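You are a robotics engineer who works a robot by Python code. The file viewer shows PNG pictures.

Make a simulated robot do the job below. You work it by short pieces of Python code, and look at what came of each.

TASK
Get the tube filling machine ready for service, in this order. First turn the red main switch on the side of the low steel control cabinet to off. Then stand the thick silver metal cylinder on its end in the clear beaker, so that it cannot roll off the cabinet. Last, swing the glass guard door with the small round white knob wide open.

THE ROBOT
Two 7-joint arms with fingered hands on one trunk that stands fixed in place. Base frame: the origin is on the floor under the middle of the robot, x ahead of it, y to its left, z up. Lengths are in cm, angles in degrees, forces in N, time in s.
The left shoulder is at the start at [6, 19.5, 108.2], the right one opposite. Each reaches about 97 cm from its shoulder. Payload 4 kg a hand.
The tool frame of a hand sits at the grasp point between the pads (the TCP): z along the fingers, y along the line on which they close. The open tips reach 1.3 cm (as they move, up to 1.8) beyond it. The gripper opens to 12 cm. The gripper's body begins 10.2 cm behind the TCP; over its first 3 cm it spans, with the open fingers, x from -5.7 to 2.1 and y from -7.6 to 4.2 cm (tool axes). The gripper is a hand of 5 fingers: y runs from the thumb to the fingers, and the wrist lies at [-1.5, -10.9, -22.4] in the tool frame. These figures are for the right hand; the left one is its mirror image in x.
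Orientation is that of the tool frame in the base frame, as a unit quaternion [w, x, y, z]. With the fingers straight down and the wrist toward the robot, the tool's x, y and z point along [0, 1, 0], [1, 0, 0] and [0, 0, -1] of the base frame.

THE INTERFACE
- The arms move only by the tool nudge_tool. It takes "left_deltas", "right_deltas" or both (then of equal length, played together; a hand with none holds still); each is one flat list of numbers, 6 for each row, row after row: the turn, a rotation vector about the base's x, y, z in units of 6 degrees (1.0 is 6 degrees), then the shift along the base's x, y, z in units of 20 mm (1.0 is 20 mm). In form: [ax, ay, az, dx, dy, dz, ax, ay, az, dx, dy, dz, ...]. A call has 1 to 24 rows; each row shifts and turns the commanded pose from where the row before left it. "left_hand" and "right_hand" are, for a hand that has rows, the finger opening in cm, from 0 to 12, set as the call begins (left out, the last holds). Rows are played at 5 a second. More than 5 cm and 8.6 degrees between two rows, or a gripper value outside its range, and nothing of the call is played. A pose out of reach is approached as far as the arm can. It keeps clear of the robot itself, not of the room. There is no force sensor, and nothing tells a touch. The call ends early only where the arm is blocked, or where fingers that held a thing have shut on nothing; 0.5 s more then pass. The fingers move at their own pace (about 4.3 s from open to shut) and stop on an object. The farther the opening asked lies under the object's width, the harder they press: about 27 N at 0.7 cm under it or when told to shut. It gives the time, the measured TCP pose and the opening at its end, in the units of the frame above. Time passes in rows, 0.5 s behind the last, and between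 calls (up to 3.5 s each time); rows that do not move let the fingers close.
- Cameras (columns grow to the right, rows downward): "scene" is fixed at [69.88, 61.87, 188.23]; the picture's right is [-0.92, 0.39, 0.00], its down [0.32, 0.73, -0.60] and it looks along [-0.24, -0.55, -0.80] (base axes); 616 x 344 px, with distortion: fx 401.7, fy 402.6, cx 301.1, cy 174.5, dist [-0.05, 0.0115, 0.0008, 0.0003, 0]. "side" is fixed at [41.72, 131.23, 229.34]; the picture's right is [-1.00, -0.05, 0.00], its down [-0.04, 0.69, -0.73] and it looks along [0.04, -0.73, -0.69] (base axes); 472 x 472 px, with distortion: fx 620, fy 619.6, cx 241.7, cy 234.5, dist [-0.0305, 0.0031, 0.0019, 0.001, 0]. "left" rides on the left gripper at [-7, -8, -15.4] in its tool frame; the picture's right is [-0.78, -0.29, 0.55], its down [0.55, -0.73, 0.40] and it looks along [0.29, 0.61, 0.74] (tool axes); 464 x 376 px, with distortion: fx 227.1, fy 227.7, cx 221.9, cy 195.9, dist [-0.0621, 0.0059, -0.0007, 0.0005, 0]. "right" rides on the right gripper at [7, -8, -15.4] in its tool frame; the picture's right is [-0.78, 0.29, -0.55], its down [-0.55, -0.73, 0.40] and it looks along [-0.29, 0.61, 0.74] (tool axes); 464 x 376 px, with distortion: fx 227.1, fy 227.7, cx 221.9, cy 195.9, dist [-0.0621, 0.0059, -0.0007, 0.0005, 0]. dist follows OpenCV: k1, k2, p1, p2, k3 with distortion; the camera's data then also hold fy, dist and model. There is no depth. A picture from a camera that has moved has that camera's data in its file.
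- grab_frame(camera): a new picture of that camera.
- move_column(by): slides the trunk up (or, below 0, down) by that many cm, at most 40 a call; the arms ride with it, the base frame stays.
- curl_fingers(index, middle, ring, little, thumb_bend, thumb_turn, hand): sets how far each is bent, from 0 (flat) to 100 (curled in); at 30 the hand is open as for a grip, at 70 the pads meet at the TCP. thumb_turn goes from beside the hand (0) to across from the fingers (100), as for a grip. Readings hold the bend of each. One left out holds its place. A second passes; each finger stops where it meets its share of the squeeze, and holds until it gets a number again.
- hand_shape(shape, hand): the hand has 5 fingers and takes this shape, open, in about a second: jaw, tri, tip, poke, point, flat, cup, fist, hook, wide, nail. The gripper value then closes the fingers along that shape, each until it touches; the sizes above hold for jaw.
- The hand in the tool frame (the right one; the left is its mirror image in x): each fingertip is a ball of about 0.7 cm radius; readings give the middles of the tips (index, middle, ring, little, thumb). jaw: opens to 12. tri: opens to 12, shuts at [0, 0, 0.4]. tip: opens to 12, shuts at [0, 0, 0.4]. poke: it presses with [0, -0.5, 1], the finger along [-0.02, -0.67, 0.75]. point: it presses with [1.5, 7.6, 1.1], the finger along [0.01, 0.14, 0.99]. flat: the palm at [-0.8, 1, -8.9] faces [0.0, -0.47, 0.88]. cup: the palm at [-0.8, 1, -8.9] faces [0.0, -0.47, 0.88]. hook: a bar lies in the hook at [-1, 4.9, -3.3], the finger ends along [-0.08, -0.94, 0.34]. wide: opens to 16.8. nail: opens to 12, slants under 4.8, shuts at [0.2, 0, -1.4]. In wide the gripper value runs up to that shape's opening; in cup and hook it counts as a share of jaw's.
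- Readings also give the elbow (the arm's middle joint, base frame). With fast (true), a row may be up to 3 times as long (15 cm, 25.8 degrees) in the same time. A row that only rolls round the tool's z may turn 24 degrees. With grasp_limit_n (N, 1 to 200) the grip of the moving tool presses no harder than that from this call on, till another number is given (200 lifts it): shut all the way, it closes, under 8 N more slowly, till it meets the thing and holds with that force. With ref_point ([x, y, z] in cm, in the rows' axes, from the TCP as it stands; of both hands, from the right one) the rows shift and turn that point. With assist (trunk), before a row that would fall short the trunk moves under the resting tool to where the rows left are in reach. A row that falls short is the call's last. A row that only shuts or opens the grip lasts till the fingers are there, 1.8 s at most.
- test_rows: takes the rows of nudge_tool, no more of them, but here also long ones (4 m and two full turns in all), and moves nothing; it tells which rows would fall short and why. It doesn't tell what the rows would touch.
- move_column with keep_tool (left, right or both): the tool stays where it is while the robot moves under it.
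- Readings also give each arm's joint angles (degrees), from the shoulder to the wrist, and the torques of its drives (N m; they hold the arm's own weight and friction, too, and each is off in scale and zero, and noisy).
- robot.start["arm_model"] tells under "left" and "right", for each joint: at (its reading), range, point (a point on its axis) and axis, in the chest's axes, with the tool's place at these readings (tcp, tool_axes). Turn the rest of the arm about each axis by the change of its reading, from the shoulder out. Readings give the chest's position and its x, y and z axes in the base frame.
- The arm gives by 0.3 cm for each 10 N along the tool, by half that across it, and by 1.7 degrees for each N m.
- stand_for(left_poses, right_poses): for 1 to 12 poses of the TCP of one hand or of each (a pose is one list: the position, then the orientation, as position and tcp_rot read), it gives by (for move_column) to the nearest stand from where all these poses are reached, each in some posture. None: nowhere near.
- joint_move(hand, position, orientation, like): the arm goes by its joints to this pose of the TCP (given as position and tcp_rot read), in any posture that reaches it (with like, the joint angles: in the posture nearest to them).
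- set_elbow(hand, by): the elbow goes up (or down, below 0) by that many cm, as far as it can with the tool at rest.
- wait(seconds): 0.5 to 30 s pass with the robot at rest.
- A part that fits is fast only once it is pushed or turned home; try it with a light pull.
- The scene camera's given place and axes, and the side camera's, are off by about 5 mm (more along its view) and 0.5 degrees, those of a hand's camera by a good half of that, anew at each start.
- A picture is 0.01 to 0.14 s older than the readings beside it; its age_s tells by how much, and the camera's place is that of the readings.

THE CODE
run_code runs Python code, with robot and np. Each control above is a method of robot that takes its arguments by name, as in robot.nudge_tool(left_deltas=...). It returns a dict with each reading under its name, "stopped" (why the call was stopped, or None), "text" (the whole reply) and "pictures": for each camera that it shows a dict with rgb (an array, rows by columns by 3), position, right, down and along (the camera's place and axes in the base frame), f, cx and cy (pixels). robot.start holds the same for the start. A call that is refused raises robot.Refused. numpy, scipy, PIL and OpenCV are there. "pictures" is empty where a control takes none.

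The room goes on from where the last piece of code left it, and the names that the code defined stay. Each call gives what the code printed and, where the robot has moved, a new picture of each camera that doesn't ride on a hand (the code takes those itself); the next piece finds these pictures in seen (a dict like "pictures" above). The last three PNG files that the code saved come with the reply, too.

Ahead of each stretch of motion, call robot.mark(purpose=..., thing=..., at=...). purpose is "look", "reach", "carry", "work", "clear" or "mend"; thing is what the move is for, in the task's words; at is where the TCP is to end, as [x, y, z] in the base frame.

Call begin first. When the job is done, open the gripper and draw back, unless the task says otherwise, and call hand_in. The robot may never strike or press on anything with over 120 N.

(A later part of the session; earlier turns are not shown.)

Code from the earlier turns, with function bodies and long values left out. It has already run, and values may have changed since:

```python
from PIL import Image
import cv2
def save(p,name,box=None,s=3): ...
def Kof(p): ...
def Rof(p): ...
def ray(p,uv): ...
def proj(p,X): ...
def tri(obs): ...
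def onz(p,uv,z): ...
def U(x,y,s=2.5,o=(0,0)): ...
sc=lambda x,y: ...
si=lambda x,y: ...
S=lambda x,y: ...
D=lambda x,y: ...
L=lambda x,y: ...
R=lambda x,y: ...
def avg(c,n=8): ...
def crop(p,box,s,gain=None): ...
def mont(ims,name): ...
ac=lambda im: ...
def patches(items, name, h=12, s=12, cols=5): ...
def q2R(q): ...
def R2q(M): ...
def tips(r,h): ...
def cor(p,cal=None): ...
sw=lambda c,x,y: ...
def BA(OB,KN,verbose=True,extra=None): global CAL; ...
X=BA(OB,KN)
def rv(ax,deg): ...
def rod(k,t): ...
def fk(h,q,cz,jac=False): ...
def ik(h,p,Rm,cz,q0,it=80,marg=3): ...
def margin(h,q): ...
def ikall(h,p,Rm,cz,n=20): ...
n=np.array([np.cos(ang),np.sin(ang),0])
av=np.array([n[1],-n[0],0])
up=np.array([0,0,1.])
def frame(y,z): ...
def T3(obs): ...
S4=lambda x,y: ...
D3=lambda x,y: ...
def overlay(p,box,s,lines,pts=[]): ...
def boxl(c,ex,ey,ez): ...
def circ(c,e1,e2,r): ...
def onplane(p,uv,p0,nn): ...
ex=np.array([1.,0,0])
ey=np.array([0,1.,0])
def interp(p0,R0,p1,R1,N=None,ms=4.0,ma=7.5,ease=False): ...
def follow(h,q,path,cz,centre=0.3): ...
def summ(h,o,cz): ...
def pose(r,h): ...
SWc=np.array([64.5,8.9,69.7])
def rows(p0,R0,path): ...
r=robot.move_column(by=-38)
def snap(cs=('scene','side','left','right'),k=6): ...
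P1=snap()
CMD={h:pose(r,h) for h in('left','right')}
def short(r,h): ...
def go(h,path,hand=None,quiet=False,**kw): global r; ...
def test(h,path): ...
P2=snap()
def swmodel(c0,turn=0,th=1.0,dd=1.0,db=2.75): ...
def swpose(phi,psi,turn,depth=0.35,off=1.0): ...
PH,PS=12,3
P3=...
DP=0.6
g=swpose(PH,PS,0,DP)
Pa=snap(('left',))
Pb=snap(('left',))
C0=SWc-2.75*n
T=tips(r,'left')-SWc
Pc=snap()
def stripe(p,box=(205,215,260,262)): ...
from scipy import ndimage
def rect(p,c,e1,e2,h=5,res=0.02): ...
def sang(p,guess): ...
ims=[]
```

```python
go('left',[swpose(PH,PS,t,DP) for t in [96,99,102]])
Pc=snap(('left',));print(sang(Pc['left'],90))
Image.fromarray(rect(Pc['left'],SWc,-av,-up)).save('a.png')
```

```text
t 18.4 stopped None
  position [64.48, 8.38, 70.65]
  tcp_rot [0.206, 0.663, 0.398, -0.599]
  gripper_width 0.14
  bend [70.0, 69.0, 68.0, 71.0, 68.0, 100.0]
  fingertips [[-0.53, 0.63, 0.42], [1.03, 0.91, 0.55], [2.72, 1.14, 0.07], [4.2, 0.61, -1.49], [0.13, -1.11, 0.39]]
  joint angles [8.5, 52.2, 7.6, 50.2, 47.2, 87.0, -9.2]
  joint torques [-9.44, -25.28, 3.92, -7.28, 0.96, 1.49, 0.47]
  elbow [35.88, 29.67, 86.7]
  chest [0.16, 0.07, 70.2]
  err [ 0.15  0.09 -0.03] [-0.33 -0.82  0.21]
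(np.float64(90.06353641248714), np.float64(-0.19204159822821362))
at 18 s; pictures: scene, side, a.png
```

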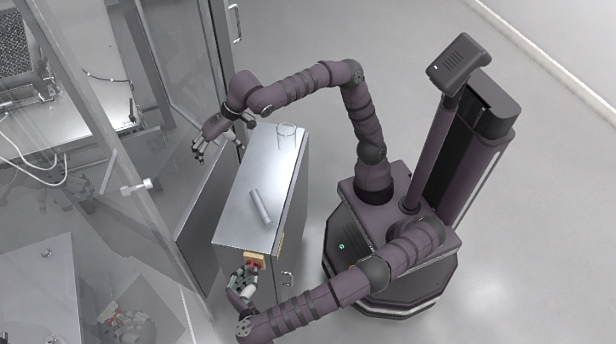

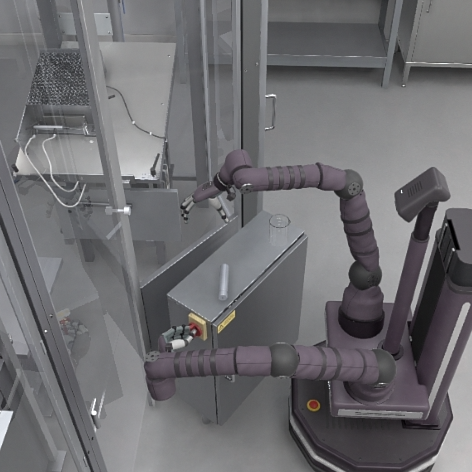

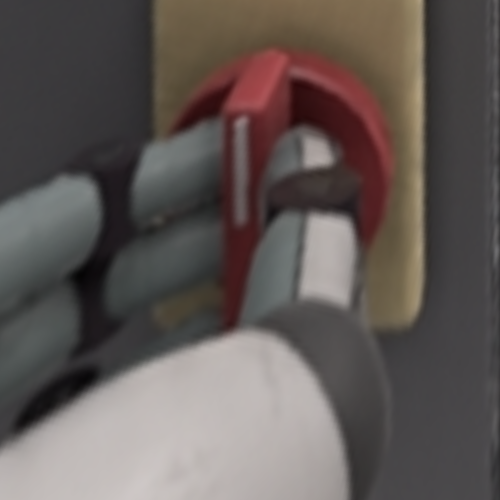

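```python
HG=np.array([83.86,49.04,0]);KB=X['knob'].copy()
def doorpose(a,rho=0,yaw=0,pitch=0,d=np.zeros(3),HG_=None):
    H=HG if HG_ is None else HG_
    Rm=rv(up,yaw)@rv(ey,pitch)@rv(ex,rho)@frame(ey,ex)
    p=KB+d-Rm@np.array([0.1,0,0.4])
    Q=rv(up,-a);return H+Q@(p-H),Q@Rm
def segdist2(a,b,c,d):
    ts=np.linspace(0,1,15)[:,None];Pp=a+(b-a)*ts;u=np.clip(((Pp-c)@(d-c))/((d-c)@(d-c)),0,1)[:,None]
    return np.linalg.norm(Pp-(c+u*(d-c)),axis=1).min()
def doorclear(q,cz,a):
    pts=fk('left',q,cz)[2];Q=rv(up,-a);e=HG+Q@(np.array([85.3,-7.5,0])-HG)
    return min(segdist2(pts[i][:2],pts[j][:2],HG[:2],e[:2]) for i,j in[(1,3),(3,5)])
ql=np.array(r['left_joint angles'])
for cz in [85,95,105]:
  for rho,yaw,pitch in [(0,0,0),(0,0,15),(45,0,0),(45,0,15),(90,0,15),(-30,0,0)]:
    p0,R0=CMD['left'];p0=p0+8*n+up*(cz-70.2)
    o=follow('left',ql,interp(p0,R0,*doorpose(0,rho,yaw,pitch,np.array([-8,0,0])))+[doorpose(0,rho,yaw,pitch)],cz)
    As=list(range(5,106,5))
    o2=follow('left',o[-1][0],[doorpose(a,rho,yaw,pitch) for a in As],cz)
    print(cz,rho,yaw,pitch,summ('left',o,cz)[:3],summ('left',o2[:18],cz),summ('left',o2,cz)[:2],[round(doorclear(o2[i][0],cz,As[i])) for i in (9,13,15,17,19,20)])
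```

```text
85 0 0 0 (0, 4, [-59.0, 70.0, -76.0, 42.0, 146.0, -53.0, -15.0]) (10, 3, [-55.0, -17.0, -117.0, 86.0, -123.0, -111.0, 157.0], [[2.0, 42.0, 112.0], [20.0, 74.0, 109.0]]) (13, 3) [23, 15, 16, 19, 16, 14]
85 0 0 15 (0, 23, [-50.0, 87.0, -113.0, 25.0, 24.0, 66.0, 142.0]) (8, 3, [-60.0, -16.0, -106.0, 59.0, 51.0, 111.0, -5.0], [[4.0, 42.0, 113.0], [20.0, 73.0, 115.0]]) (10, 3) [23, 15, 16, 18, 19, 20]
85 45 0 0 (0, 3, [-66.0, 89.0, -105.0, 59.0, 141.0, -30.0, -24.0]) (9, 3, [-63.0, -33.0, -99.0, 69.0, 69.0, 109.0, -32.0], [[0.0, 48.0, 106.0], [24.0, 74.0, 101.0]]) (10, 3) [19, 18, 16, 20, 12, 10]
85 45 0 15 (0, 24, [-47.0, 51.0, -21.0, 53.0, 75.0, -59.0, -38.0]) (0, 11, [-66.0, -49.0, -67.0, 63.0, 31.0, 99.0, -21.0], [[-1.0, 51.0, 99.0], [24.0, 75.0, 108.0]]) (2, 3) [28, 27, 27, 22, 15, 10]
85 90 0 15 (0, 21, [-34.0, 39.0, -1.0, 73.0, 32.0, -50.0, -53.0]) (0, 3, [-90.0, -69.0, -43.0, 56.0, 16.0, 106.0, -36.0], [[8.0, 55.0, 89.0], [32.0, 76.0, 105.0]]) (3, 3) [28, 26, 25, 18, 8, 2]
85 -30 0 0 (0, 5, [-52.0, 63.0, -60.0, 32.0, 153.0, -62.0, -5.0]) (0, 3, [-87.0, -71.0, -38.0, 60.0, 142.0, -111.0, -116.0], [[7.0, 55.0, 87.0], [21.0, 74.0, 114.0]]) (3, 3) [27, 26, 24, 21, 16, 14]
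95 0 0 0 (0, 3, [-63.0, 77.0, -78.0, 54.0, 144.0, -47.0, -2.0]) (6, 3, [-62.0, -25.0, -111.0, 76.0, 52.0, 105.0, -12.0], [[2.0, 45.0, 119.0], [20.0, 74.0, 109.0]]) (8, 3) [25, 18, 18, 20, 17, 16]
95 0 0 15 (0, 7, [-58.0, 68.0, -67.0, 47.0, 147.0, -55.0, -23.0]) (8, 3, [-55.0, -19.0, -118.0, 89.0, -138.0, -103.0, 141.0], [[1.0, 43.0, 121.0], [20.0, 73.0, 115.0]]) (10, 3) [21, 14, 15, 20, 17, 14]
95 45 0 0 (0, 3, [-66.0, 99.0, -103.0, 65.0, 138.0, -32.0, -11.0]) (12, 3, [44.0, 93.0, -144.0, 50.0, 93.0, -112.0, 169.0], [[30.0, 45.0, 87.0], [33.0, 78.0, 98.0]]) (15, 3) [10, 0, 1, 1, 8, 5]
95 45 0 15 (0, 4, [-69.0, 86.0, -95.0, 67.0, 144.0, -25.0, -36.0]) (9, 3, [-66.0, -37.0, -99.0, 70.0, 49.0, 109.0, -45.0], [[1.0, 49.0, 114.0], [24.0, 75.0, 108.0]]) (11, 3) [26, 20, 22, 21, 16, 17]
95 90 0 15 (0, 22, [6.0, 55.0, 58.0, 86.0, 5.0, -68.0, -74.0]) (0, 3, [98.0, 72.0, 122.0, 64.0, 23.0, 110.0, -50.0], [[5.0, 55.0, 96.0], [32.0, 76.0, 105.0]]) (3, 3) [28, 27, 26, 19, 10, 7]
95 -30 0 0 (0, 4, [-58.0, 66.0, -63.0, 51.0, 149.0, -51.0, 8.0]) (4, 3, [-60.0, -22.0, -105.0, 73.0, 36.0, 105.0, 14.0], [[2.0, 44.0, 121.0], [21.0, 74.0, 114.0]]) (6, 3) [26, 15, 16, 19, 21, 19]
105 0 0 0 (0, 3, [-63.0, 85.0, -76.0, 59.0, 142.0, -45.0, 9.0]) (6, 3, [-65.0, -34.0, -113.0, 81.0, 42.0, 99.0, -20.0], [[0.0, 48.0, 125.0], [20.0, 74.0, 109.0]]) (7, 3) [27, 22, 23, 22, 18, 20]
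105 0 0 15 (0, 4, [-60.0, 75.0, -68.0, 56.0, 146.0, -49.0, -12.0]) (4, 3, [-61.0, -28.0, -109.0, 81.0, 36.0, 95.0, -27.0], [[1.0, 46.0, 128.0], [20.0, 73.0, 115.0]]) (5, 3) [26, 18, 19, 21, 17, 19]
105 45 0 0 (5, 3, [-64.0, 103.0, -91.0, 64.0, 125.0, -41.0, 3.0]) (12, 3, [42.0, 115.0, -144.0, 72.0, 102.0, -112.0, 169.0], [[29.0, 38.0, 86.0], [30.0, 72.0, 95.0]]) (15, 3) [13, 1, 5, 0, 1, 1]
105 45 0 15 (0, 4, [-68.0, 97.0, -94.0, 71.0, 142.0, -26.0, -23.0]) (8, 3, [-67.0, -49.0, -97.0, 75.0, 36.0, 104.0, -51.0], [[-1.0, 52.0, 117.0], [24.0, 75.0, 108.0]]) (10, 3) [28, 27, 26, 22, 18, 20]
105 90 0 15 (5, 3, [-65.0, 115.0, -121.0, 83.0, 161.0, 10.0, -57.0]) (5, 3, [96.0, 88.0, 130.0, 70.0, 8.0, 112.0, -48.0], [[5.0, 54.0, 96.0], [32.0, 76.0, 105.0]]) (8, 3) [28, 25, 25, 19, 10, 7]
105 -30 0 0 (0, 3, [-59.0, 72.0, -63.0, 59.0, 147.0, -44.0, 19.0]) (4, 3, [-63.0, -29.0, -109.0, 81.0, 28.0, 97.0, 5.0], [[1.0, 47.0, 127.0], [21.0, 74.0, 114.0]]) (6, 3) [26, 18, 20, 21, 18, 18]
at 18 s; pictures: none, as the robot has not moved
```

```python
import time
def doorpose(a,rho=0,beta=0,gam=0,d=np.zeros(3),HG_=None):
    H=HG if HG_ is None else HG_
    Rm=rv(ex,rho)@rv(ey,beta)@rv(up,gam)@frame(ey,ex)
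    p=KB+d-Rm@np.array([0.1,0,0.4])
    Q=rv(up,-a);return H+Q@(p-H),Q@Rm
def follow0(h,q,path,cz,marg=1):
    out=[]
    for p,Rm in path:
        q2,ok=ik(h,p,Rm,cz,q,it=25,marg=marg)
        if not ok or np.abs(q2-q).max()>30:break
        q=q2;out.append((q,ok))
    return out
t0=time.time();As=list(range(5,121,5))
for cz in [70,80,90,100]:
  for rho in [0,25,50,75]:
    for beta in [20,35]:
        p0,R0=CMD['left'];p0=p0+8*n+up*(cz-70.2)
        pth=interp(p0,R0,*doorpose(0,rho,beta,0,np.array([-8,0,0])))+[doorpose(0,rho,beta,0,np.array([-x,0,0])) for x in(6,4,2,0)]
        o=follow0('left',ik('left',p0,R0,cz,ql)[0],pth,cz)
        if len(o)<len(pth):print(cz,rho,beta,'approach fails',len(o),len(pth));continue
        o2=follow0('left',o[-1][0],[doorpose(a,rho,beta) for a in As],cz)
        print(cz,rho,beta,summ('left',o,cz)[1:3],'to',5*len(o2),summ('left',o2[:18],cz)[1:],[round(doorclear(o2[i][0],cz,As[i])) for i in (13,17,19) if i<len(o2)])
print(time.time()-t0)
```

```text
70 0 20 approach fails 0 21
70 0 35 approach fails 0 21
70 25 20 approach fails 0 22
70 25 35 approach fails 0 22
70 50 20 approach fails 0 23
70 50 35 approach fails 0 24
70 75 20 approach fails 0 24
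70 75 35 approach fails 0 25
80 0 20 approach fails 0 21
80 0 35 approach fails 0 21
80 25 20 approach fails 0 22
80 25 35 approach fails 0 22
80 50 20 approach fails 0 23
80 50 35 approach fails 0 24
80 75 20 approach fails 0 24
80 75 35 approach fails 0 25
90 0 20 approach fails 0 21
90 0 35 approach fails 0 21
90 25 20 approach fails 0 22
90 25 35 approach fails 0 22
90 50 20 approach fails 0 23
90 50 35 approach fails 0 24
90 75 20 approach fails 0 24
90 75 35 approach fails 0 25
100 0 20 approach fails 0 21
100 0 35 approach fails 0 21
100 25 20 approach fails 0 22
100 25 35 approach fails 0 22
100 50 20 approach fails 0 23
100 50 35 approach fails 0 24
100 75 20 approach fails 0 24
100 75 35 approach fails 0 25
1.600630521774292
at 18 s; pictures: none, as the robot has not moved
```

```python
WR={'left':np.array([1.5,-10.9,-22.4]),'right':np.array([-1.5,-10.9,-22.4])}
def winterp(h,p0,R0,p1,R1,k=1.0,**kw):
    w=WR[h]*k
    return [(p-Rm@w,Rm) for p,Rm in interp(p0+R0@w,R0,p1+R1@w,R1,**kw)]
t0=time.time()
for cz in [70,80,90,100]:
  for rho in [0,25,50,75]:
    for beta in [20,35]:
        p0,R0=CMD['left'];p0=p0+4*n+up*(cz-70.2)
        pth=winterp('left',p0,R0,*doorpose(0,rho,beta,0,np.array([-8,0,0])))+[doorpose(0,rho,beta,0,np.array([-x,0,0])) for x in(6,4,2,0)]
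        o=follow0('left',ik('left',p0,R0,cz,ql)[0],pth,cz)
        if len(o)<len(pth):print(cz,rho,beta,'approach fails',len(o),len(pth));continue
        o2=follow0('left',o[-1][0],[doorpose(a,rho,beta) for a in As],cz)
        if not o2: continue
        print(cz,rho,beta,summ('left',o,cz)[1:3],'to',5*len(o2),summ('left',o2[:18],cz)[1:],[round(doorclear(o2[i][0],cz,As[i])) for i in (13,17,19) if i<len(o2)])
print(time.time()-t0)
```

```text
70 0 20 approach fails 15 21
70 0 35 approach fails 14 22
70 25 20 approach fails 17 22
70 25 35 approach fails 15 22
70 50 20 approach fails 21 23
70 50 35 approach fails 18 24
70 75 20 (1, [-41.0, 89.0, -146.0, 25.0, 17.0, 41.0, 97.0]) to 50 (1, [-128.0, 54.0, -146.0, 140.0, -38.0, -63.0, 74.0], [[-9.0, 6.0, 99.0], [21.0, 27.0, 101.0]]) []
70 75 35 approach fails 22 25
80 0 20 approach fails 19 21
80 0 35 approach fails 16 21
80 25 20 approach fails 21 22
80 25 35 approach fails 17 22
80 50 20 (3, [-44.0, 97.0, -144.0, 29.0, 30.0, 54.0, 110.0]) to 35 (1, [-128.0, 53.0, -110.0, 128.0, 36.0, -26.0, 32.0], [[-8.0, 5.0, 109.0], [27.0, 9.0, 106.0]]) []
80 50 35 approach fails 21 24
80 75 20 (31, [-42.0, 57.0, -6.0, 45.0, 47.0, -70.0, -63.0]) to 100 (1, [-78.0, -79.0, -29.0, 80.0, -1.0, 72.0, -22.0], [[1.0, 55.0, 78.0], [22.0, 73.0, 101.0]]) [26, 22, 13]
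80 75 35 approach fails 24 25
90 0 20 (23, [-53.0, 90.0, -110.0, 33.0, 26.0, 65.0, 139.0]) to 35 (6, [-123.0, 57.0, -113.0, 125.0, 45.0, 11.0, 63.0], [[-7.0, 2.0, 118.0], [28.0, 10.0, 117.0]]) []
90 0 35 approach fails 19 21
90 25 20 (8, [-50.0, 101.0, -131.0, 37.0, 32.0, 60.0, 125.0]) to 35 (1, [-128.0, 51.0, -107.0, 131.0, 57.0, -16.0, 31.0], [[-8.0, 6.0, 120.0], [27.0, 9.0, 111.0]]) []
90 25 35 approach fails 20 22
90 50 20 (25, [-38.0, 61.0, 0.0, 44.0, 57.0, -80.0, -46.0]) to 40 (1, [-44.0, -20.0, -1.0, 146.0, 40.0, -62.0, -15.0], [[0.0, 37.0, 120.0], [24.0, 15.0, 106.0]]) []
90 50 35 approach fails 23 24
90 75 20 (14, [-20.0, 60.0, 34.0, 61.0, 15.0, -89.0, -65.0]) to 35 (2, [2.0, -2.0, 41.0, 145.0, 21.0, -82.0, -18.0], [[7.0, 29.0, 124.0], [29.0, 12.0, 101.0]]) []
90 75 35 (26, [-52.0, 83.0, -71.0, 28.0, 115.0, -67.0, -72.0]) to 35 (9, [-114.0, 70.0, -90.0, 138.0, 46.0, -49.0, 24.0], [[-4.0, -6.0, 112.0], [28.0, 6.0, 103.0]]) []
100 0 20 (8, [-57.0, 104.0, -118.0, 48.0, 39.0, 57.0, 138.0]) to 35 (3, [-126.0, 38.0, -103.0, 135.0, 67.0, -14.0, 35.0], [[-4.0, 11.0, 133.0], [28.0, 10.0, 117.0]]) []
100 0 35 (26, [-52.0, 89.0, -94.0, 32.0, 18.0, 70.0, 134.0]) to 40 (1, [-128.0, 50.0, -113.0, 135.0, 37.0, 11.0, 56.0], [[-7.0, 6.0, 130.0], [27.0, 14.0, 122.0]]) []
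100 25 20 (22, [-32.0, 64.0, 10.0, 46.0, 64.0, -85.0, -26.0]) to 35 (6, [-29.0, -0.0, 14.0, 141.0, 54.0, -67.0, 8.0], [[9.0, 29.0, 134.0], [27.0, 9.0, 111.0]]) []
100 50 20 (5, [-19.0, 69.0, 39.0, 56.0, 22.0, -97.0, -46.0]) to 30 (9, [6.0, 22.0, 51.0, 138.0, 34.0, -98.0, -13.0], [[22.0, 29.0, 130.0], [31.0, 5.0, 106.0]]) []
100 50 35 (1, [-49.0, 108.0, -118.0, 35.0, 6.0, 65.0, 119.0]) to 35 (1, [-111.0, 107.0, -89.0, 146.0, 12.0, -24.0, 106.0], [[-2.0, -15.0, 101.0], [27.0, 5.0, 109.0]]) []
100 75 20 (4, [-8.0, 73.0, 52.0, 69.0, -6.0, -98.0, -68.0]) to 30 (3, [24.0, 35.0, 65.0, 144.0, 3.0, -107.0, -44.0], [[27.0, 34.0, 124.0], [32.0, 7.0, 101.0]]) []
100 75 35 (16, [-39.0, 77.0, -8.0, 37.0, 53.0, -88.0, -62.0]) to 35 (3, [-55.0, 21.0, -13.0, 144.0, 38.0, -103.0, -16.0], [[16.0, 18.0, 134.0], [28.0, 6.0, 103.0]]) []
2.6589529514312744
at 18 s; pictures: none, as the robot has not moved
```

```python
t0=time.time();As=list(range(5,101,5));res=[]
import itertools
for cz,rho,beta,gam in itertools.product([70.2,76,82],[30,55,80,100],[0,15,28],[0,-15]):
    ss=ikall('left',*doorpose(0,rho,beta,gam),cz,10)
    best=None
    for q in ss:
        o2=follow0('left',q,[doorpose(a,rho,beta,gam) for a in As],cz)
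        if len(o2)<18:continue
        m=min([margin('left',q)]+[margin('left',x) for x,_ in o2[:18]])
        res.append((round(m),len(o2)*5,cz,rho,beta,gam,q.round(0).tolist(),o2[17][0].round(0).tolist(),round(doorclear(o2[17][0],cz,90))))
    if time.time()-t0>50:print('cut',cz,rho);break
res.sort(reverse=True)
for x in res[:40]:print(x)
print(time.time()-t0)
```

```text
(18, 95, 70.2, 80, 15, 0, [-45.0, 55.0, -17.0, 35.0, 55.0, -54.0, -69.0], [-81.0, -62.0, -36.0, 61.0, 16.0, 78.0, -28.0], 21)
(18, 90, 70.2, 100, 15, -15, [-38.0, 48.0, 2.0, 36.0, 56.0, -44.0, -102.0], [-93.0, -55.0, -31.0, 42.0, 7.0, 97.0, -38.0], 17)
(17, 95, 76, 55, 15, 0, [-44.0, 59.0, -13.0, 29.0, 67.0, -65.0, -59.0], [-59.0, -44.0, -65.0, 62.0, 45.0, 90.0, -27.0], 23)
(16, 95, 82, 55, 15, -15, [-31.0, 49.0, 18.0, 47.0, 56.0, -67.0, -62.0], [-74.0, -56.0, -49.0, 60.0, 13.0, 97.0, -16.0], 22)
(15, 95, 82, 30, 15, 0, [-36.0, 61.0, 16.0, 27.0, 57.0, -78.0, -48.0], [-51.0, -30.0, -81.0, 65.0, 51.0, 100.0, -20.0], 22)
(15, 95, 76, 100, 28, -15, [-42.0, 57.0, -6.0, 33.0, 56.0, -59.0, -99.0], [-71.0, -61.0, -41.0, 66.0, 21.0, 84.0, -55.0], 23)
(15, 95, 76, 55, 15, 0, [-38.0, 58.0, 7.0, 31.0, 50.0, -70.0, -61.0], [-67.0, -57.0, -46.0, 67.0, 21.0, 81.0, -16.0], 23)
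(15, 90, 70.2, 100, 0, 0, [-48.0, 44.0, -27.0, 59.0, 24.0, -40.0, -42.0], [-90.0, -53.0, -74.0, 61.0, -126.0, -100.0, 115.0], 15)
(13, 90, 70.2, 100, 15, -15, [-31.0, 48.0, 22.0, 38.0, 43.0, -48.0, -106.0], [-101.0, -61.0, -15.0, 47.0, -12.0, 95.0, -29.0], 15)
(12, 90, 76, 30, 0, -15, [-32.0, 44.0, 12.0, 49.0, 61.0, -57.0, -35.0], [-83.0, -50.0, -54.0, 46.0, 17.0, 103.0, 15.0], 19)
(11, 95, 70.2, 80, 0, 0, [-29.0, 43.0, 15.0, 55.0, 23.0, -54.0, -56.0], [-76.0, -40.0, -88.0, 70.0, -110.0, -103.0, 122.0], 17)
(10, 90, 76, 80, 15, -15, [-26.0, 49.0, 31.0, 45.0, 39.0, -62.0, -87.0], [-92.0, -67.0, -22.0, 58.0, -10.0, 93.0, -17.0], 19)
(10, 90, 70.2, 100, 15, -15, [-28.0, 48.0, 32.0, 39.0, 38.0, -50.0, -108.0], [-105.0, -63.0, -8.0, 49.0, -20.0, 96.0, -26.0], 14)
(9, 95, 70.2, 80, 0, 0, [-53.0, 51.0, -39.0, 51.0, 49.0, -43.0, -37.0], [-98.0, -68.0, -24.0, 57.0, 2.0, 83.0, -13.0], 16)
(9, 90, 70.2, 55, 0, -15, [-30.0, 43.0, 16.0, 42.0, 56.0, -48.0, -63.0], [-99.0, -49.0, -37.0, 31.0, 3.0, 106.0, 6.0], 14)
(8, 95, 82, 80, 15, -15, [-38.0, 47.0, -0.0, 54.0, 53.0, -59.0, -70.0], [-84.0, -71.0, -32.0, 66.0, -0.0, 92.0, -26.0], 21)
(8, 95, 70.2, 80, 15, 0, [-19.0, 57.0, 58.0, 45.0, 4.0, -66.0, -88.0], [-62.0, -36.0, -84.0, 76.0, -109.0, -99.0, 112.0], 20)
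(7, 100, 82, 30, 0, 0, [-43.0, 55.0, -12.0, 46.0, 65.0, -69.0, -19.0], [-64.0, -60.0, -53.0, 73.0, 20.0, 84.0, 5.0], 23)
(7, 95, 82, 100, 28, -15, [-54.0, 62.0, -40.0, 43.0, 77.0, -55.0, -84.0], [-61.0, -56.0, -58.0, 70.0, 38.0, 91.0, -70.0], 24)
(7, 95, 82, 55, 15, 0, [-48.0, 59.0, -26.0, 41.0, 72.0, -66.0, -47.0], [-58.0, -53.0, -61.0, 71.0, 36.0, 86.0, -31.0], 23)
(6, 100, 82, 30, 0, 0, [-41.0, 55.0, -8.0, 47.0, 62.0, -71.0, -20.0], [-66.0, -63.0, -49.0, 74.0, 15.0, 82.0, 8.0], 23)
(6, 100, 82, 30, 0, 0, [-41.0, 54.0, -6.0, 47.0, 61.0, -71.0, -20.0], [-67.0, -64.0, -48.0, 74.0, 14.0, 82.0, 9.0], 23)
(6, 95, 82, 100, 15, -15, [-52.0, 50.0, -28.0, 59.0, 56.0, -49.0, -70.0], [-85.0, -72.0, -33.0, 65.0, 8.0, 93.0, -45.0], 20)
(6, 95, 82, 80, 28, -15, [-29.0, 60.0, 35.0, 37.0, 33.0, -76.0, -91.0], [-76.0, -72.0, -30.0, 76.0, -5.0, 82.0, -28.0], 24)
(6, 90, 82, 55, 0, -15, [-45.0, 43.0, -17.0, 63.0, 57.0, -50.0, -31.0], [-91.0, -71.0, -31.0, 61.0, -3.0, 98.0, 3.0], 18)
(6, 90, 76, 55, 0, -15, [-28.0, 41.0, 17.0, 55.0, 48.0, -54.0, -50.0], [-102.0, -68.0, -17.0, 54.0, -18.0, 99.0, 14.0], 15)
(5, 95, 76, 100, 15, -15, [-37.0, 45.0, 2.0, 51.0, 47.0, -51.0, -89.0], [-97.0, -70.0, -18.0, 59.0, -9.0, 93.0, -32.0], 17)
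(5, 90, 76, 55, 15, -15, [124.0, -59.0, 113.0, 35.0, 133.0, -42.0, -76.0], [-81.0, -52.0, -43.0, 49.0, 8.0, 99.0, -8.0], 20)
(5, 90, 70.2, 100, 0, 0, [6.0, 72.0, 107.0, 67.0, -12.0, -41.0, -125.0], [86.0, 53.0, 123.0, 40.0, 45.0, 101.0, -42.0], 14)
(3, 95, 82, 80, 28, -15, [-26.0, 61.0, 46.0, 39.0, 24.0, -78.0, -94.0], [-81.0, -76.0, -23.0, 77.0, -14.0, 82.0, -22.0], 23)
(3, 95, 70.2, 55, 0, 0, [126.0, -58.0, 130.0, 37.0, 85.0, -45.0, -39.0], [-66.0, -37.0, -86.0, 73.0, -115.0, -97.0, 141.0], 19)
(3, 90, 76, 55, 0, -15, [-24.0, 42.0, 25.0, 56.0, 44.0, -55.0, -52.0], [-105.0, -70.0, -12.0, 55.0, -24.0, 100.0, 17.0], 13)
(3, 90, 76, 30, 15, -15, [126.0, -79.0, 75.0, 32.0, 13.0, 47.0, 112.0], [-85.0, -48.0, -44.0, 43.0, -2.0, 107.0, 15.0], 19)
(2, 95, 82, 100, 28, -15, [-41.0, 56.0, -3.0, 45.0, 49.0, -66.0, -89.0], [-78.0, -78.0, -29.0, 77.0, 1.0, 80.0, -47.0], 23)
(2, 95, 76, 80, 15, -15, [-57.0, 52.0, -50.0, 66.0, -111.0, 43.0, 136.0], [-77.0, -54.0, -69.0, 63.0, -149.0, -96.0, 126.0], 21)
(2, 90, 76, 80, 15, -15, [-16.0, 54.0, 60.0, 49.0, 21.0, -67.0, -95.0], [-102.0, -72.0, -7.0, 62.0, -28.0, 95.0, -6.0], 15)
(2, 90, 76, 30, 15, -15, [-32.0, 50.0, 11.0, 51.0, -111.0, 68.0, 143.0], [-76.0, -30.0, -105.0, 54.0, -134.0, -113.0, 156.0], 18)
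(2, 90, 70.2, 80, 0, -15, [-18.0, 43.0, 40.0, 48.0, 39.0, -45.0, -87.0], [-97.0, -41.0, -96.0, 42.0, -123.0, -113.0, 135.0], 13)
(1, 100, 82, 80, 15, 0, [-45.0, 54.0, -17.0, 56.0, 46.0, -67.0, -52.0], [-75.0, -75.0, -41.0, 76.0, 17.0, 79.0, -36.0], 22)
(1, 100, 82, 80, 15, 0, [-47.0, 55.0, -21.0, 55.0, 48.0, -66.0, -51.0], [-75.0, -75.0, -41.0, 76.0, 17.0, 79.0, -36.0], 22)
40.05216073989868
at 18 s; pictures: none, as the robot has not moved
```

```python
p0,R0=CMD['left']
pw=np.array([63.5,21,74.5])
path=[(p0,R0)]*3+[(p0+.8*n,R0),(p0+2.4*n+.2*up,R0),(p0+4.2*n-.6*av+.6*up,R0)]
path+=interp(*path[-1],pw,R0,N=3,ease=True)
test('left',path)
robot.mark(purpose='clear',thing='red main switch',at=pw.tolist())
go('left',path,hand=5)
P4=snap();r4=r
print(sang(P4['left'],90))
save(P4['left'],'a.png',s=2.5)
mont([crop(P4['scene'],(234,243,274,283),14),crop(P4['side'],(176,306,216,346),14)],'b.png')
```

```text
every row is in reach
left fingertips at the last pose, as now bent (base frame): [[63.7, 20.2, 74.8], [63.8, 20.4, 73.3], [64.3, 21.1, 71.7], [64.7, 23.0, 70.7], [62.4, 21.4, 74.6]]
t 22.1 stopped None
  position [63.43, 20.93, 74.41]
  tcp_rot [0.202, 0.661, 0.4, -0.602]
  gripper_width 5.14
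  bend [53.0, 53.0, 53.0, 53.0, 53.0, 100.0]
  fingertips [[-0.57, 3.23, 0.46], [1.2, 3.21, 0.53], [2.79, 3.35, -0.01], [4.16, 3.45, -1.56], [-0.01, -3.24, 0.32]]
  joint angles [17.4, 53.7, 9.4, 34.5, 45.3, 103.4, -3.0]
  joint torques [-8.36, -26.18, 2.72, -8.59, 1.04, 0.04, 0.05]
  elbow [35.25, 33.61, 83.94]
  chest [0.14, 0.09, 70.2]
  err [-0.07 -0.07 -0.09] [-0.07 -0.22  0.1 ]
(np.float64(89.56375395709341), np.float64(-0.08037465667371213))
at 22 s; pictures: scene, side, a.png, b.png
```

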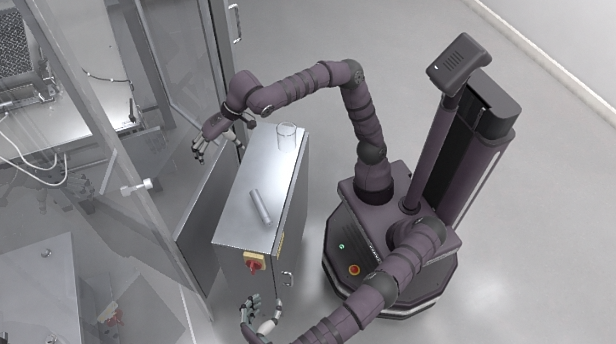

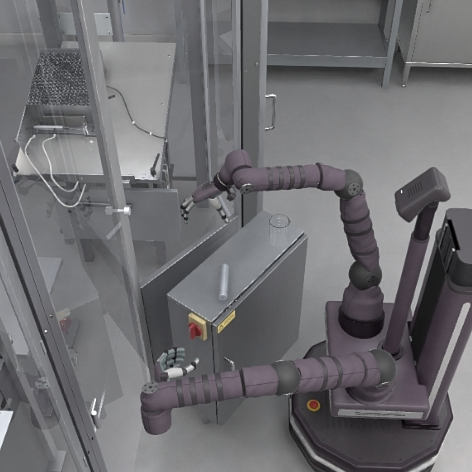

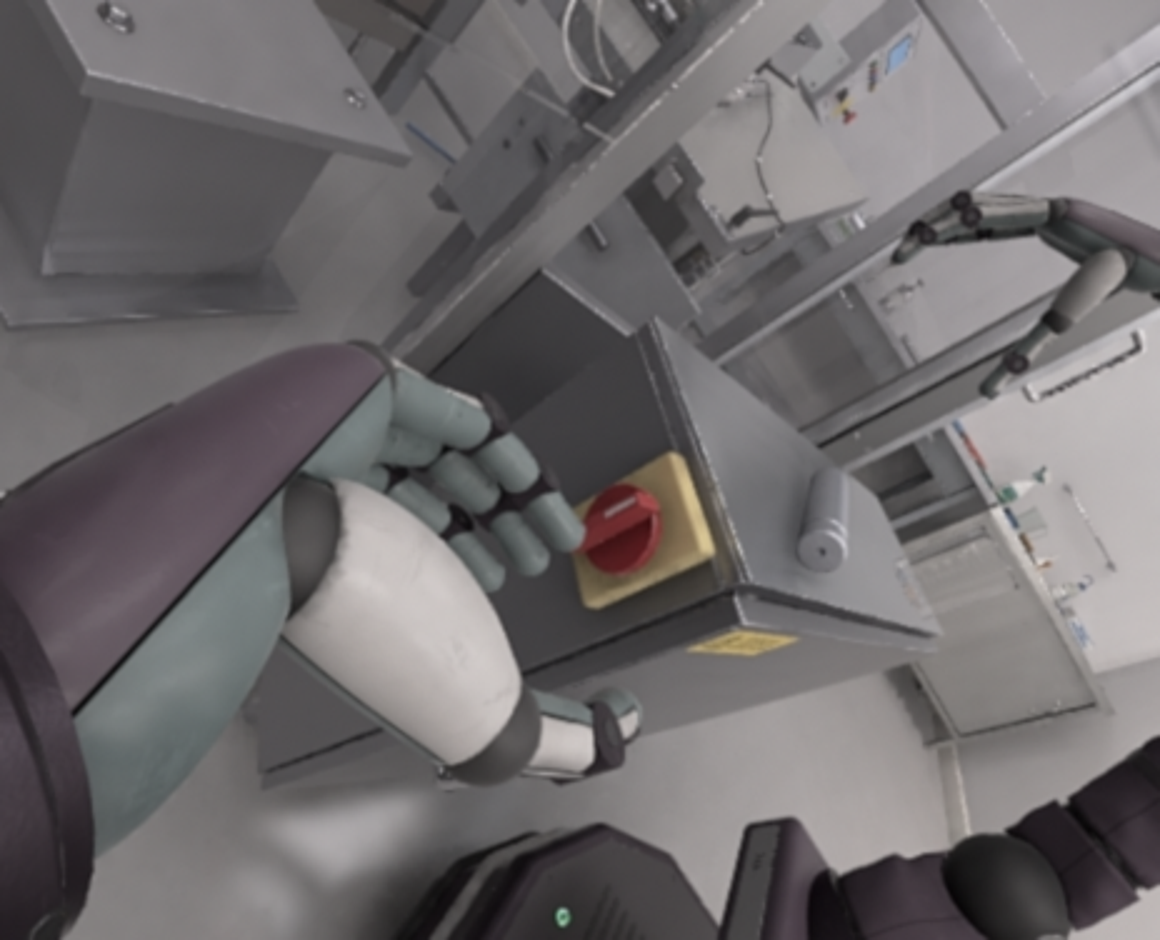

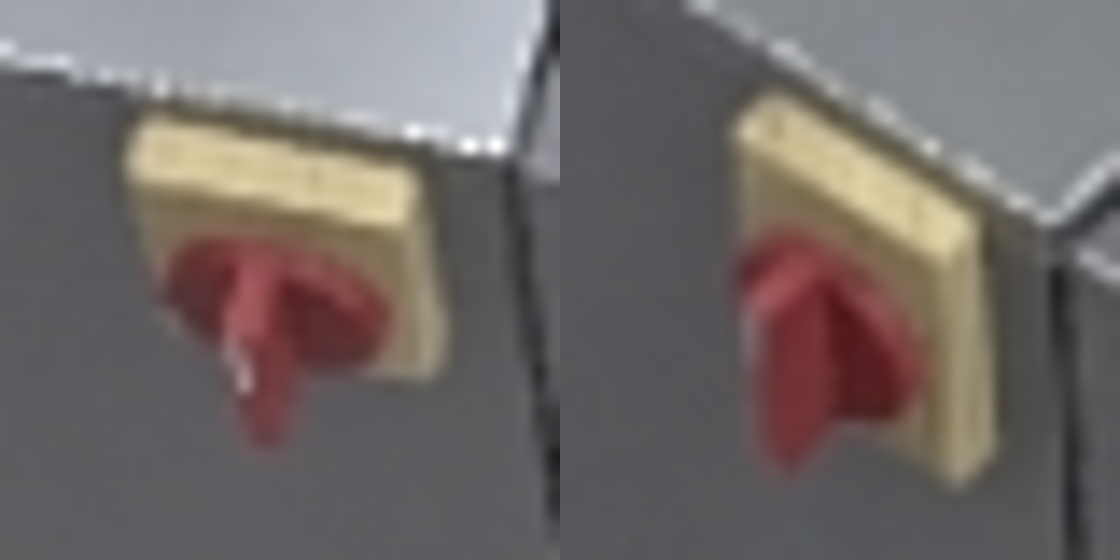

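```python
def cylm(a,b,rad,cam=None):
    u=(b-a)/np.linalg.norm(b-a);e1=np.cross(u,[1,0.01,0]);e1/=np.linalg.norm(e1);e2=np.cross(u,e1)
    Ls=[circ(a,e1,e2,rad),circ(b,e1,e2,rad)]
    if cam is not None:
        s=np.cross(u,a-cor(cam)['position']);s*=rad/np.linalg.norm(s);Ls+=[[a+s,b+s],[a-s,b-s]]
    return Ls
def around(p,Xc,hw,hh=None):
    u,v=proj(cor(p),Xc)[0].round().astype(int);hh=hh or hw;return(int(u-hw),int(v-hh),int(u+hw),int(v+hh))
cF,cN=X['cylF'],X['cylN'];cM=(cF+cN)/2
ims=[];BX=[]
for p,c,hw,s in[(P4['scene'],cM,25,10),(P4['side'],cM,25,10),(P4['left'],cM,25,10)]:
    b=around(p,c,hw,30);BX.append(b);ims.append(overlay(p,b,s,cylm(cF,cN,1.4,p)))
mont(ims,'a.png');print(BX)
overlay(P1['right'],(0,225,100,320),9,cylm(cF,cN,1.4,P1['right'])).save('b.png')
B1=X['rim'].copy();B0=B1.copy();B0[2]=75.46
ims=[]
for p,hw,s in[(P4['scene'],22,12),(P4['side'],22,12),(P4['left'],29,9)]:
    b=around(p,(B0+B1)/2,hw);print(b);q=dict(p);a=p['rgb'].astype(float);sub=a[b[1]:b[3],b[0]:b[2]];lo,hi=np.percentile(sub,[2,99.5]);q['rgb']=np.clip((a-lo)/(hi-lo)*255,0,255).astype(np.uint8)
    ims.append(overlay(q,b,s,cylm(B0,B1,3.3,p)))
mont(ims,'c.png')
```

```text
[(235, 177, 285, 237), (198, 251, 248, 311), (306, 174, 356, 234)]
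(264, 116, 308, 160)
(256, 208, 300, 252)
(353, 199, 411, 257)
at 22 s; pictures: a.png, b.png, c.png
```

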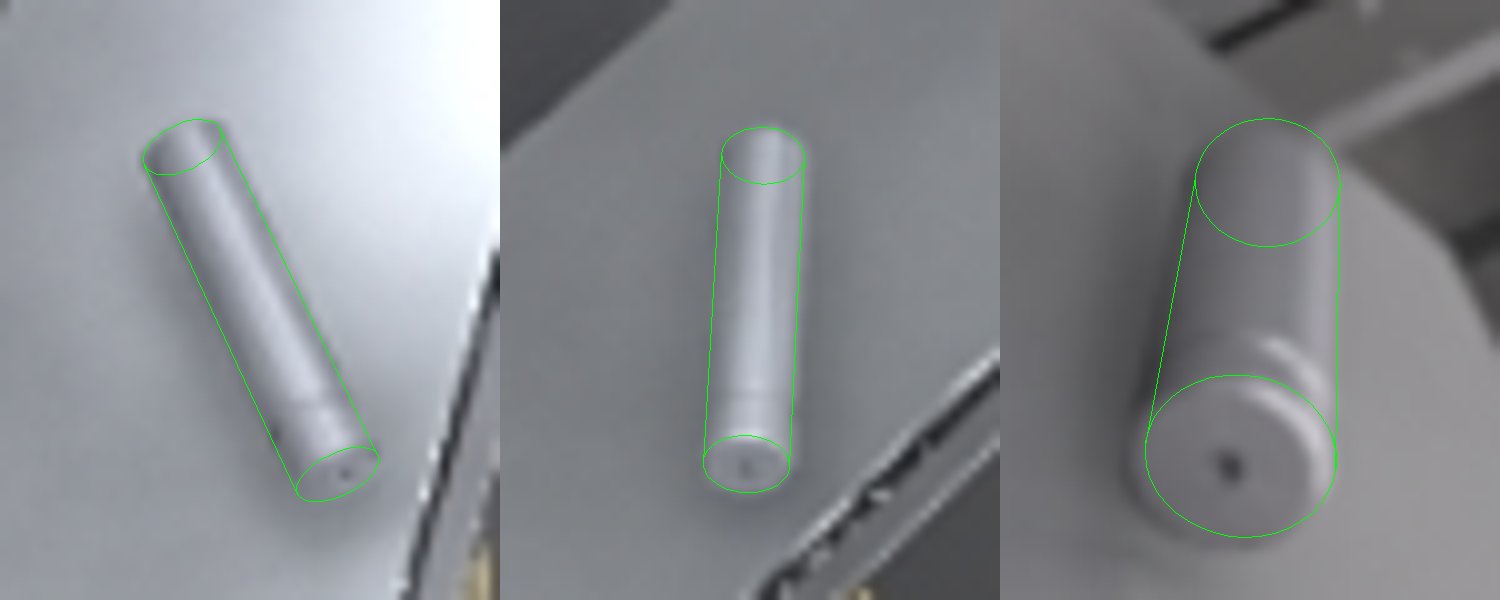

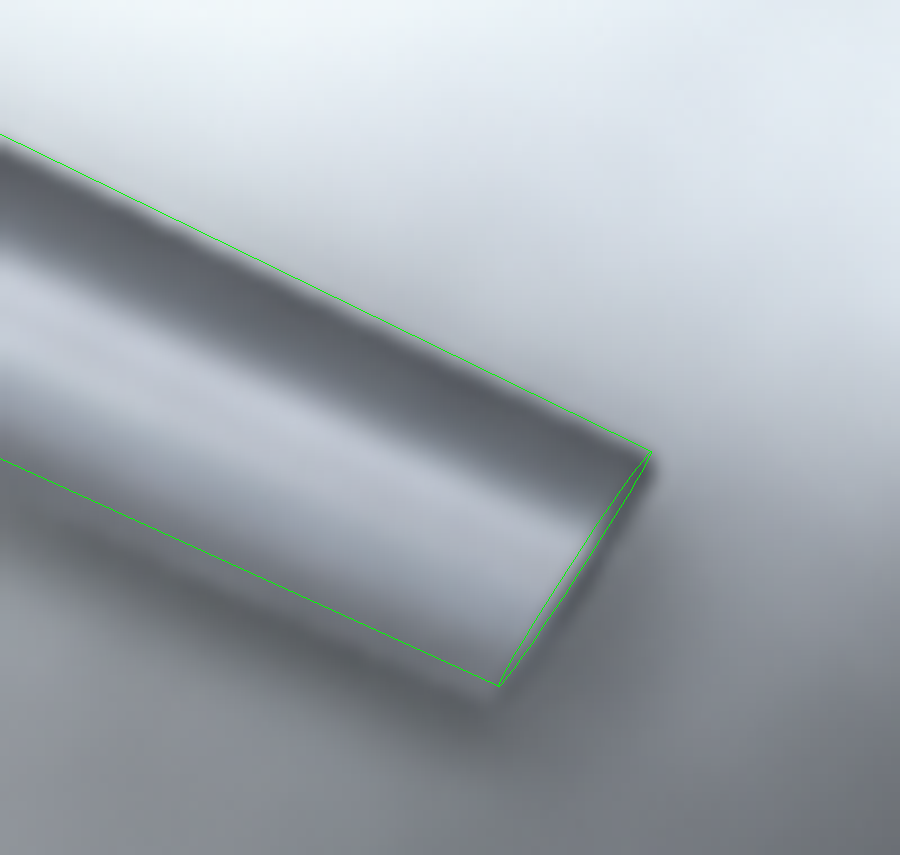

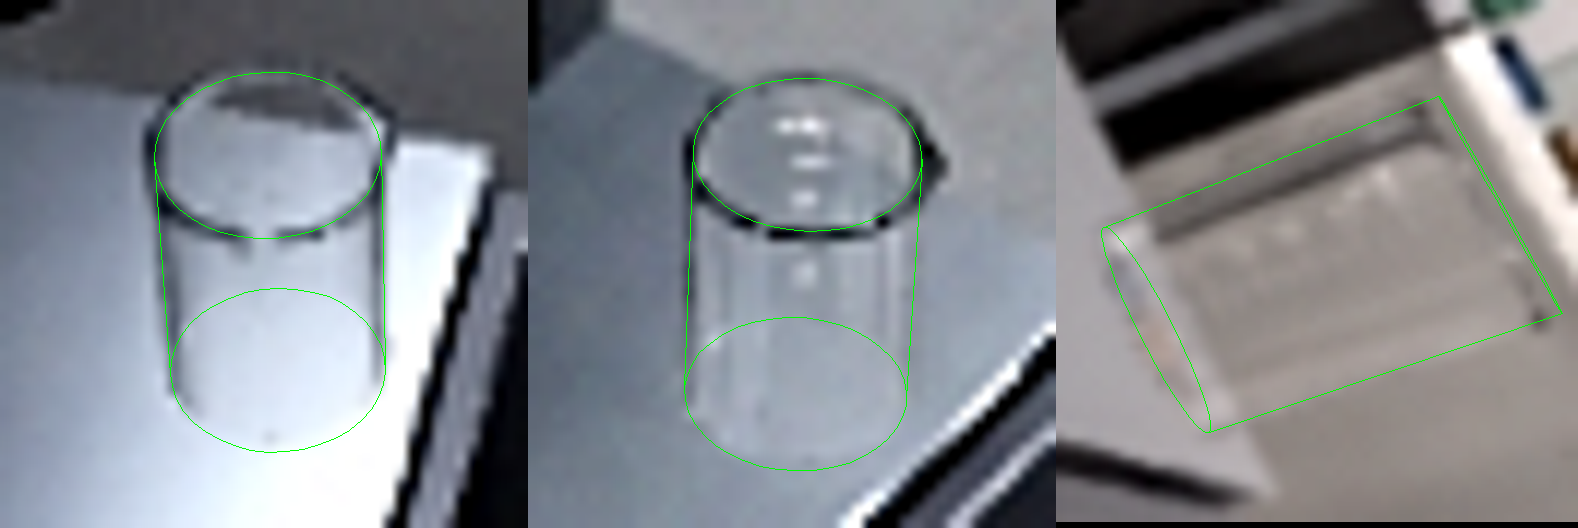

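```python
ZT=75.42;RC=1.4
cN=np.array([54.77,-0.68,ZT+RC]);cF=np.array([55.2,-14.45,ZT+RC]);LC=np.linalg.norm(cN-cF);u0=(cN-cF)/LC
yt=np.cross(u0,up);TH=20
Rg=rv(yt,-TH)@frame(yt,-up)
pg=cN-1.85*u0-Rg@np.array([0,0,0.4])
print(pg,Rg)
for t in([0.6,2.1,.5],[-1.1,2.1,.5],[0,-2.1,.4]):
    w=pg+Rg@np.array(t)-cN;print(w@u0,w[2])
piv=cF-RC*up
def pivpose(a,lift=0):
    Q=rv(yt,a);return piv+Q@(pg-piv)+lift*up,Q@Rg
BK=np.array([37.0,-29.4,84.95])
def bkclear(Xp,rad):
    dh=max(np.linalg.norm(Xp[:2]-BK[:2])-3.7,0);dz=max(Xp[2]-BK[2],0);return np.hypot(dh,dz)-rad
def armclear(q,cz):
    T,RT,pts,ax=fk('right',q,cz,True)
    S_=[(pts[5]+k*ax[5],5) for k in(-4,0,4)]+[(pts[3]+(pts[5]-pts[3])*t,5) for t in np.linspace(0,1,10)]+[(pts[6],5),(T+RT@np.array([-1.5,-3,-12]),4.5),(T+RT@np.array([-4,2,-8]),2.5)]
    return round(min(bkclear(*s) for s in S_),1)
cz=70.2
pth=interp(*CMD['right'],pg+5*up,Rg)+[(pg,Rg)]+[pivpose(a) for a in range(10,91,10)]
for (q,ok),(p,_) in zip(follow0('right',np.array(r['right_joint angles']),pth,cz),pth):print(q.round(0),p,fk('right',q,cz)[2][5],armclear(q,cz))
robot.mark(purpose='reach',thing='thick silver metal cylinder',at=pg.round(1).tolist())
r=robot.hand_shape(shape='tri',hand='right');short(r,'right')
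```

```text
[54.82 -2.39 77.2 ] [[-0.03  1.    0.01]
 [ 0.94  0.03 -0.34]
 [-0.34 -0.   -0.94]]
-1.3203864418610223 -0.29918134807398644
-2.9178638971970665 0.2822528955796457
-1.8500000000000008 0.0
[-26.   9.  -1.  85. -37.  62.  27.] [ 60.13 -19.2   89.32] [ 49.3  -19.46 111.75] 17.9
[-29.   9.  -0.  91. -43.  62.  34.] [ 59.07 -15.84  87.89] [ 48.21 -14.85 110.29] 18.0
[-33.  10.   1.  95. -48.  63.  41.] [ 58.01 -12.48  86.47] [ 47.11 -10.24 108.76] 18.2
[-36.  12.   2.  98. -52.  64.  46.] [56.95 -9.11 85.04] [ 46.    -5.65 107.16] 18.7
[-39.  15.   3. 100. -56.  67.  51.] [55.88 -5.75 83.62] [ 44.89  -1.07 105.48] 19.2
[-42.  18.   4. 100. -58.  70.  56.] [54.82 -2.39 82.2 ] [ 43.77   3.5  103.74] 19.9
[-41.  19.   2. 108. -61.  64.  62.] [54.82 -2.39 77.2 ] [43.77  3.5  98.74] 18.6
[-38.  14.   3. 107. -55.  58.  59.] [54.84 -2.88 79.26] [ 43.91  -0.82 101.56] 18.2
[-35.   9.   3. 106. -47.  53.  56.] [54.87 -3.73 81.21] [ 44.05  -5.57 103.59] 17.6
[-32.   5.   3. 105. -37.  48.  50.] [54.9  -4.9  82.99] [ 44.21 -10.6  104.76] 16.8
[-28.   2.   2. 104. -24.  44.  42.] [54.95 -6.35 84.53] [ 44.37 -15.76 105.05] 15.7
[-24.   0.  -0. 102.  -9.  41.  31.] [55.   -8.06 85.8 ] [ 44.52 -20.88 104.43] 14.3
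[-21.  -1.  -4.  99.   9.  42.  18.] [55.06 -9.96 86.76] [ 44.67 -25.83 102.93] 11.9
[-17.  -1.  -8.  97.  27.  45.   5.] [ 55.12 -11.99  87.36] [ 44.81 -30.43 100.6 ] 8.8
[-13.   0. -13.  96.  44.  50.  -6.] [ 55.19 -14.1   87.61] [ 44.94 -34.56  97.5 ] 6.1
[ -9.   3. -18.  95.  59.  58. -15.] [ 55.26 -16.23  87.48] [ 45.05 -38.09  93.73] 4.6
t 23.0 stopped None
  position [61.17, -22.55, 90.65]
  tcp_rot [-0.001, 0.707, 0.707, -0.001]
  gripper_width 11.98
  bend [30.0, 30.0, 92.0, 92.0, 30.0, 97.0]
  fingertips [[0.86, 6.62, 0.44], [-0.86, 6.66, 0.49], [-2.38, -1.02, -6.02], [-3.97, -1.23, -6.71], [0.02, -6.72, 0.18]]
  joint angles [-21.8, 9.9, -1.7, 78.9, -31.2, 62.9, 20.8]
  joint torques [-3.67, -14.25, 3.66, -6.17, -0.98, -0.58, 0.04]
  elbow [15.02, -27.75, 103.42]
  chest [0.13, 0.09, 70.2]
  err [-0.02  0.01 -0.09] [0. 0. 0.]
at 23 s; pictures: scene, side
```

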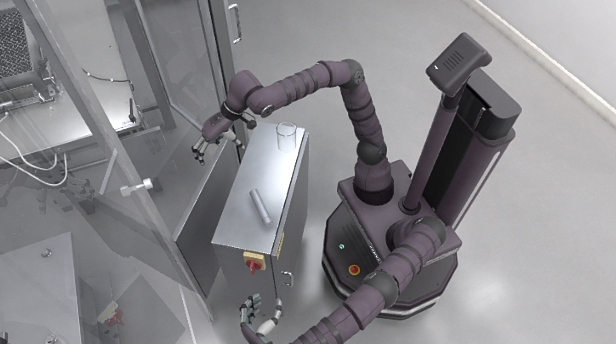

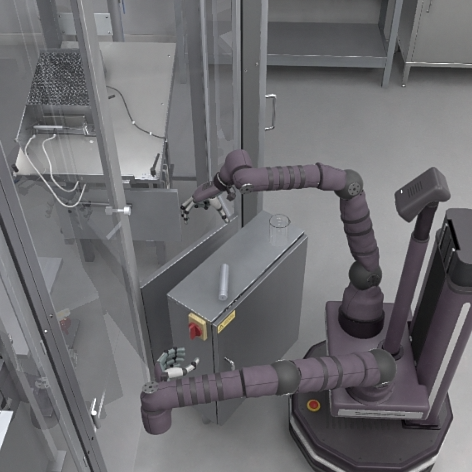

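```python
TH=27
Rg=rv(yt,-TH)@frame(yt,-up)
G=np.array([0,0,0.42])
pg=cN-1.8*u0-Rg@G
path=interp(*CMD['right'],pg+5*up,Rg,N=7,ease=True)+[(pg+3.5*up,Rg)]
test('right',path+[(pg,Rg)]+[pivpose(a) for a in range(15,91,15)])
go('right',path,hand=5.5)
P5=snap()
def cylviews(Pn,a,b,name='a.png',pts=[]):
    m=(a+b)/2
    ims=[overlay(Pn[c],around(Pn[c],m,hw),s,cylm(a,b,RC,Pn[c]),pts) for c,hw,s in[('scene',40,7),('side',40,7),('left',56,5)]]
    mont(ims,name)
    overlay(Pn['right'],(0,0,464,376),2.5,cylm(a,b,RC,Pn['right']),pts).save('r'+name)
cylviews(P5,cF,cN,pts=tips(r,'right')[[0,1,4]])
print(tips(r,'right'))
```

```text
every row is in reach
right fingertips at the last pose, as now bent (base frame): [[61.9, -15.1, 88.2], [61.9, -16.0, 86.6], [54.4, -22.7, 88.2], [54.2, -24.0, 87.1], [48.5, -16.2, 87.5]]
t 26.1 stopped None
  position [54.8, -2.23, 80.6]
  tcp_rot [0.167, 0.678, 0.698, -0.162]
  gripper_width 5.47
  bend [52.0, 52.0, 95.0, 96.0, 52.0, 100.0]
  fingertips [[0.79, 3.49, 0.54], [-0.74, 3.54, 0.58], [-2.38, -0.96, -6.49], [-3.67, -1.04, -7.27], [0.0, -3.48, 0.39]]
  joint angles [-43.5, 20.8, 3.6, 101.7, -62.3, 73.0, 57.0]
  joint torques [-3.45, -17.49, 3.41, -6.22, -1.24, 0.14, 0.02]
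  elbow [17.49, -20.0, 103.87]
  chest [0.1, 0.08, 70.24]
  err [-0.02  0.06 -0.09] [ 0.11 -0.01 -0.12]
[[58.28 -1.67 79.76]
 [58.37 -3.05 80.42]
 [53.81 -1.45 87.46]
 [53.76 -2.24 88.74]
 [51.33 -2.51 80.25]]
at 26 s; pictures: scene, side, a.png, ra.png
```

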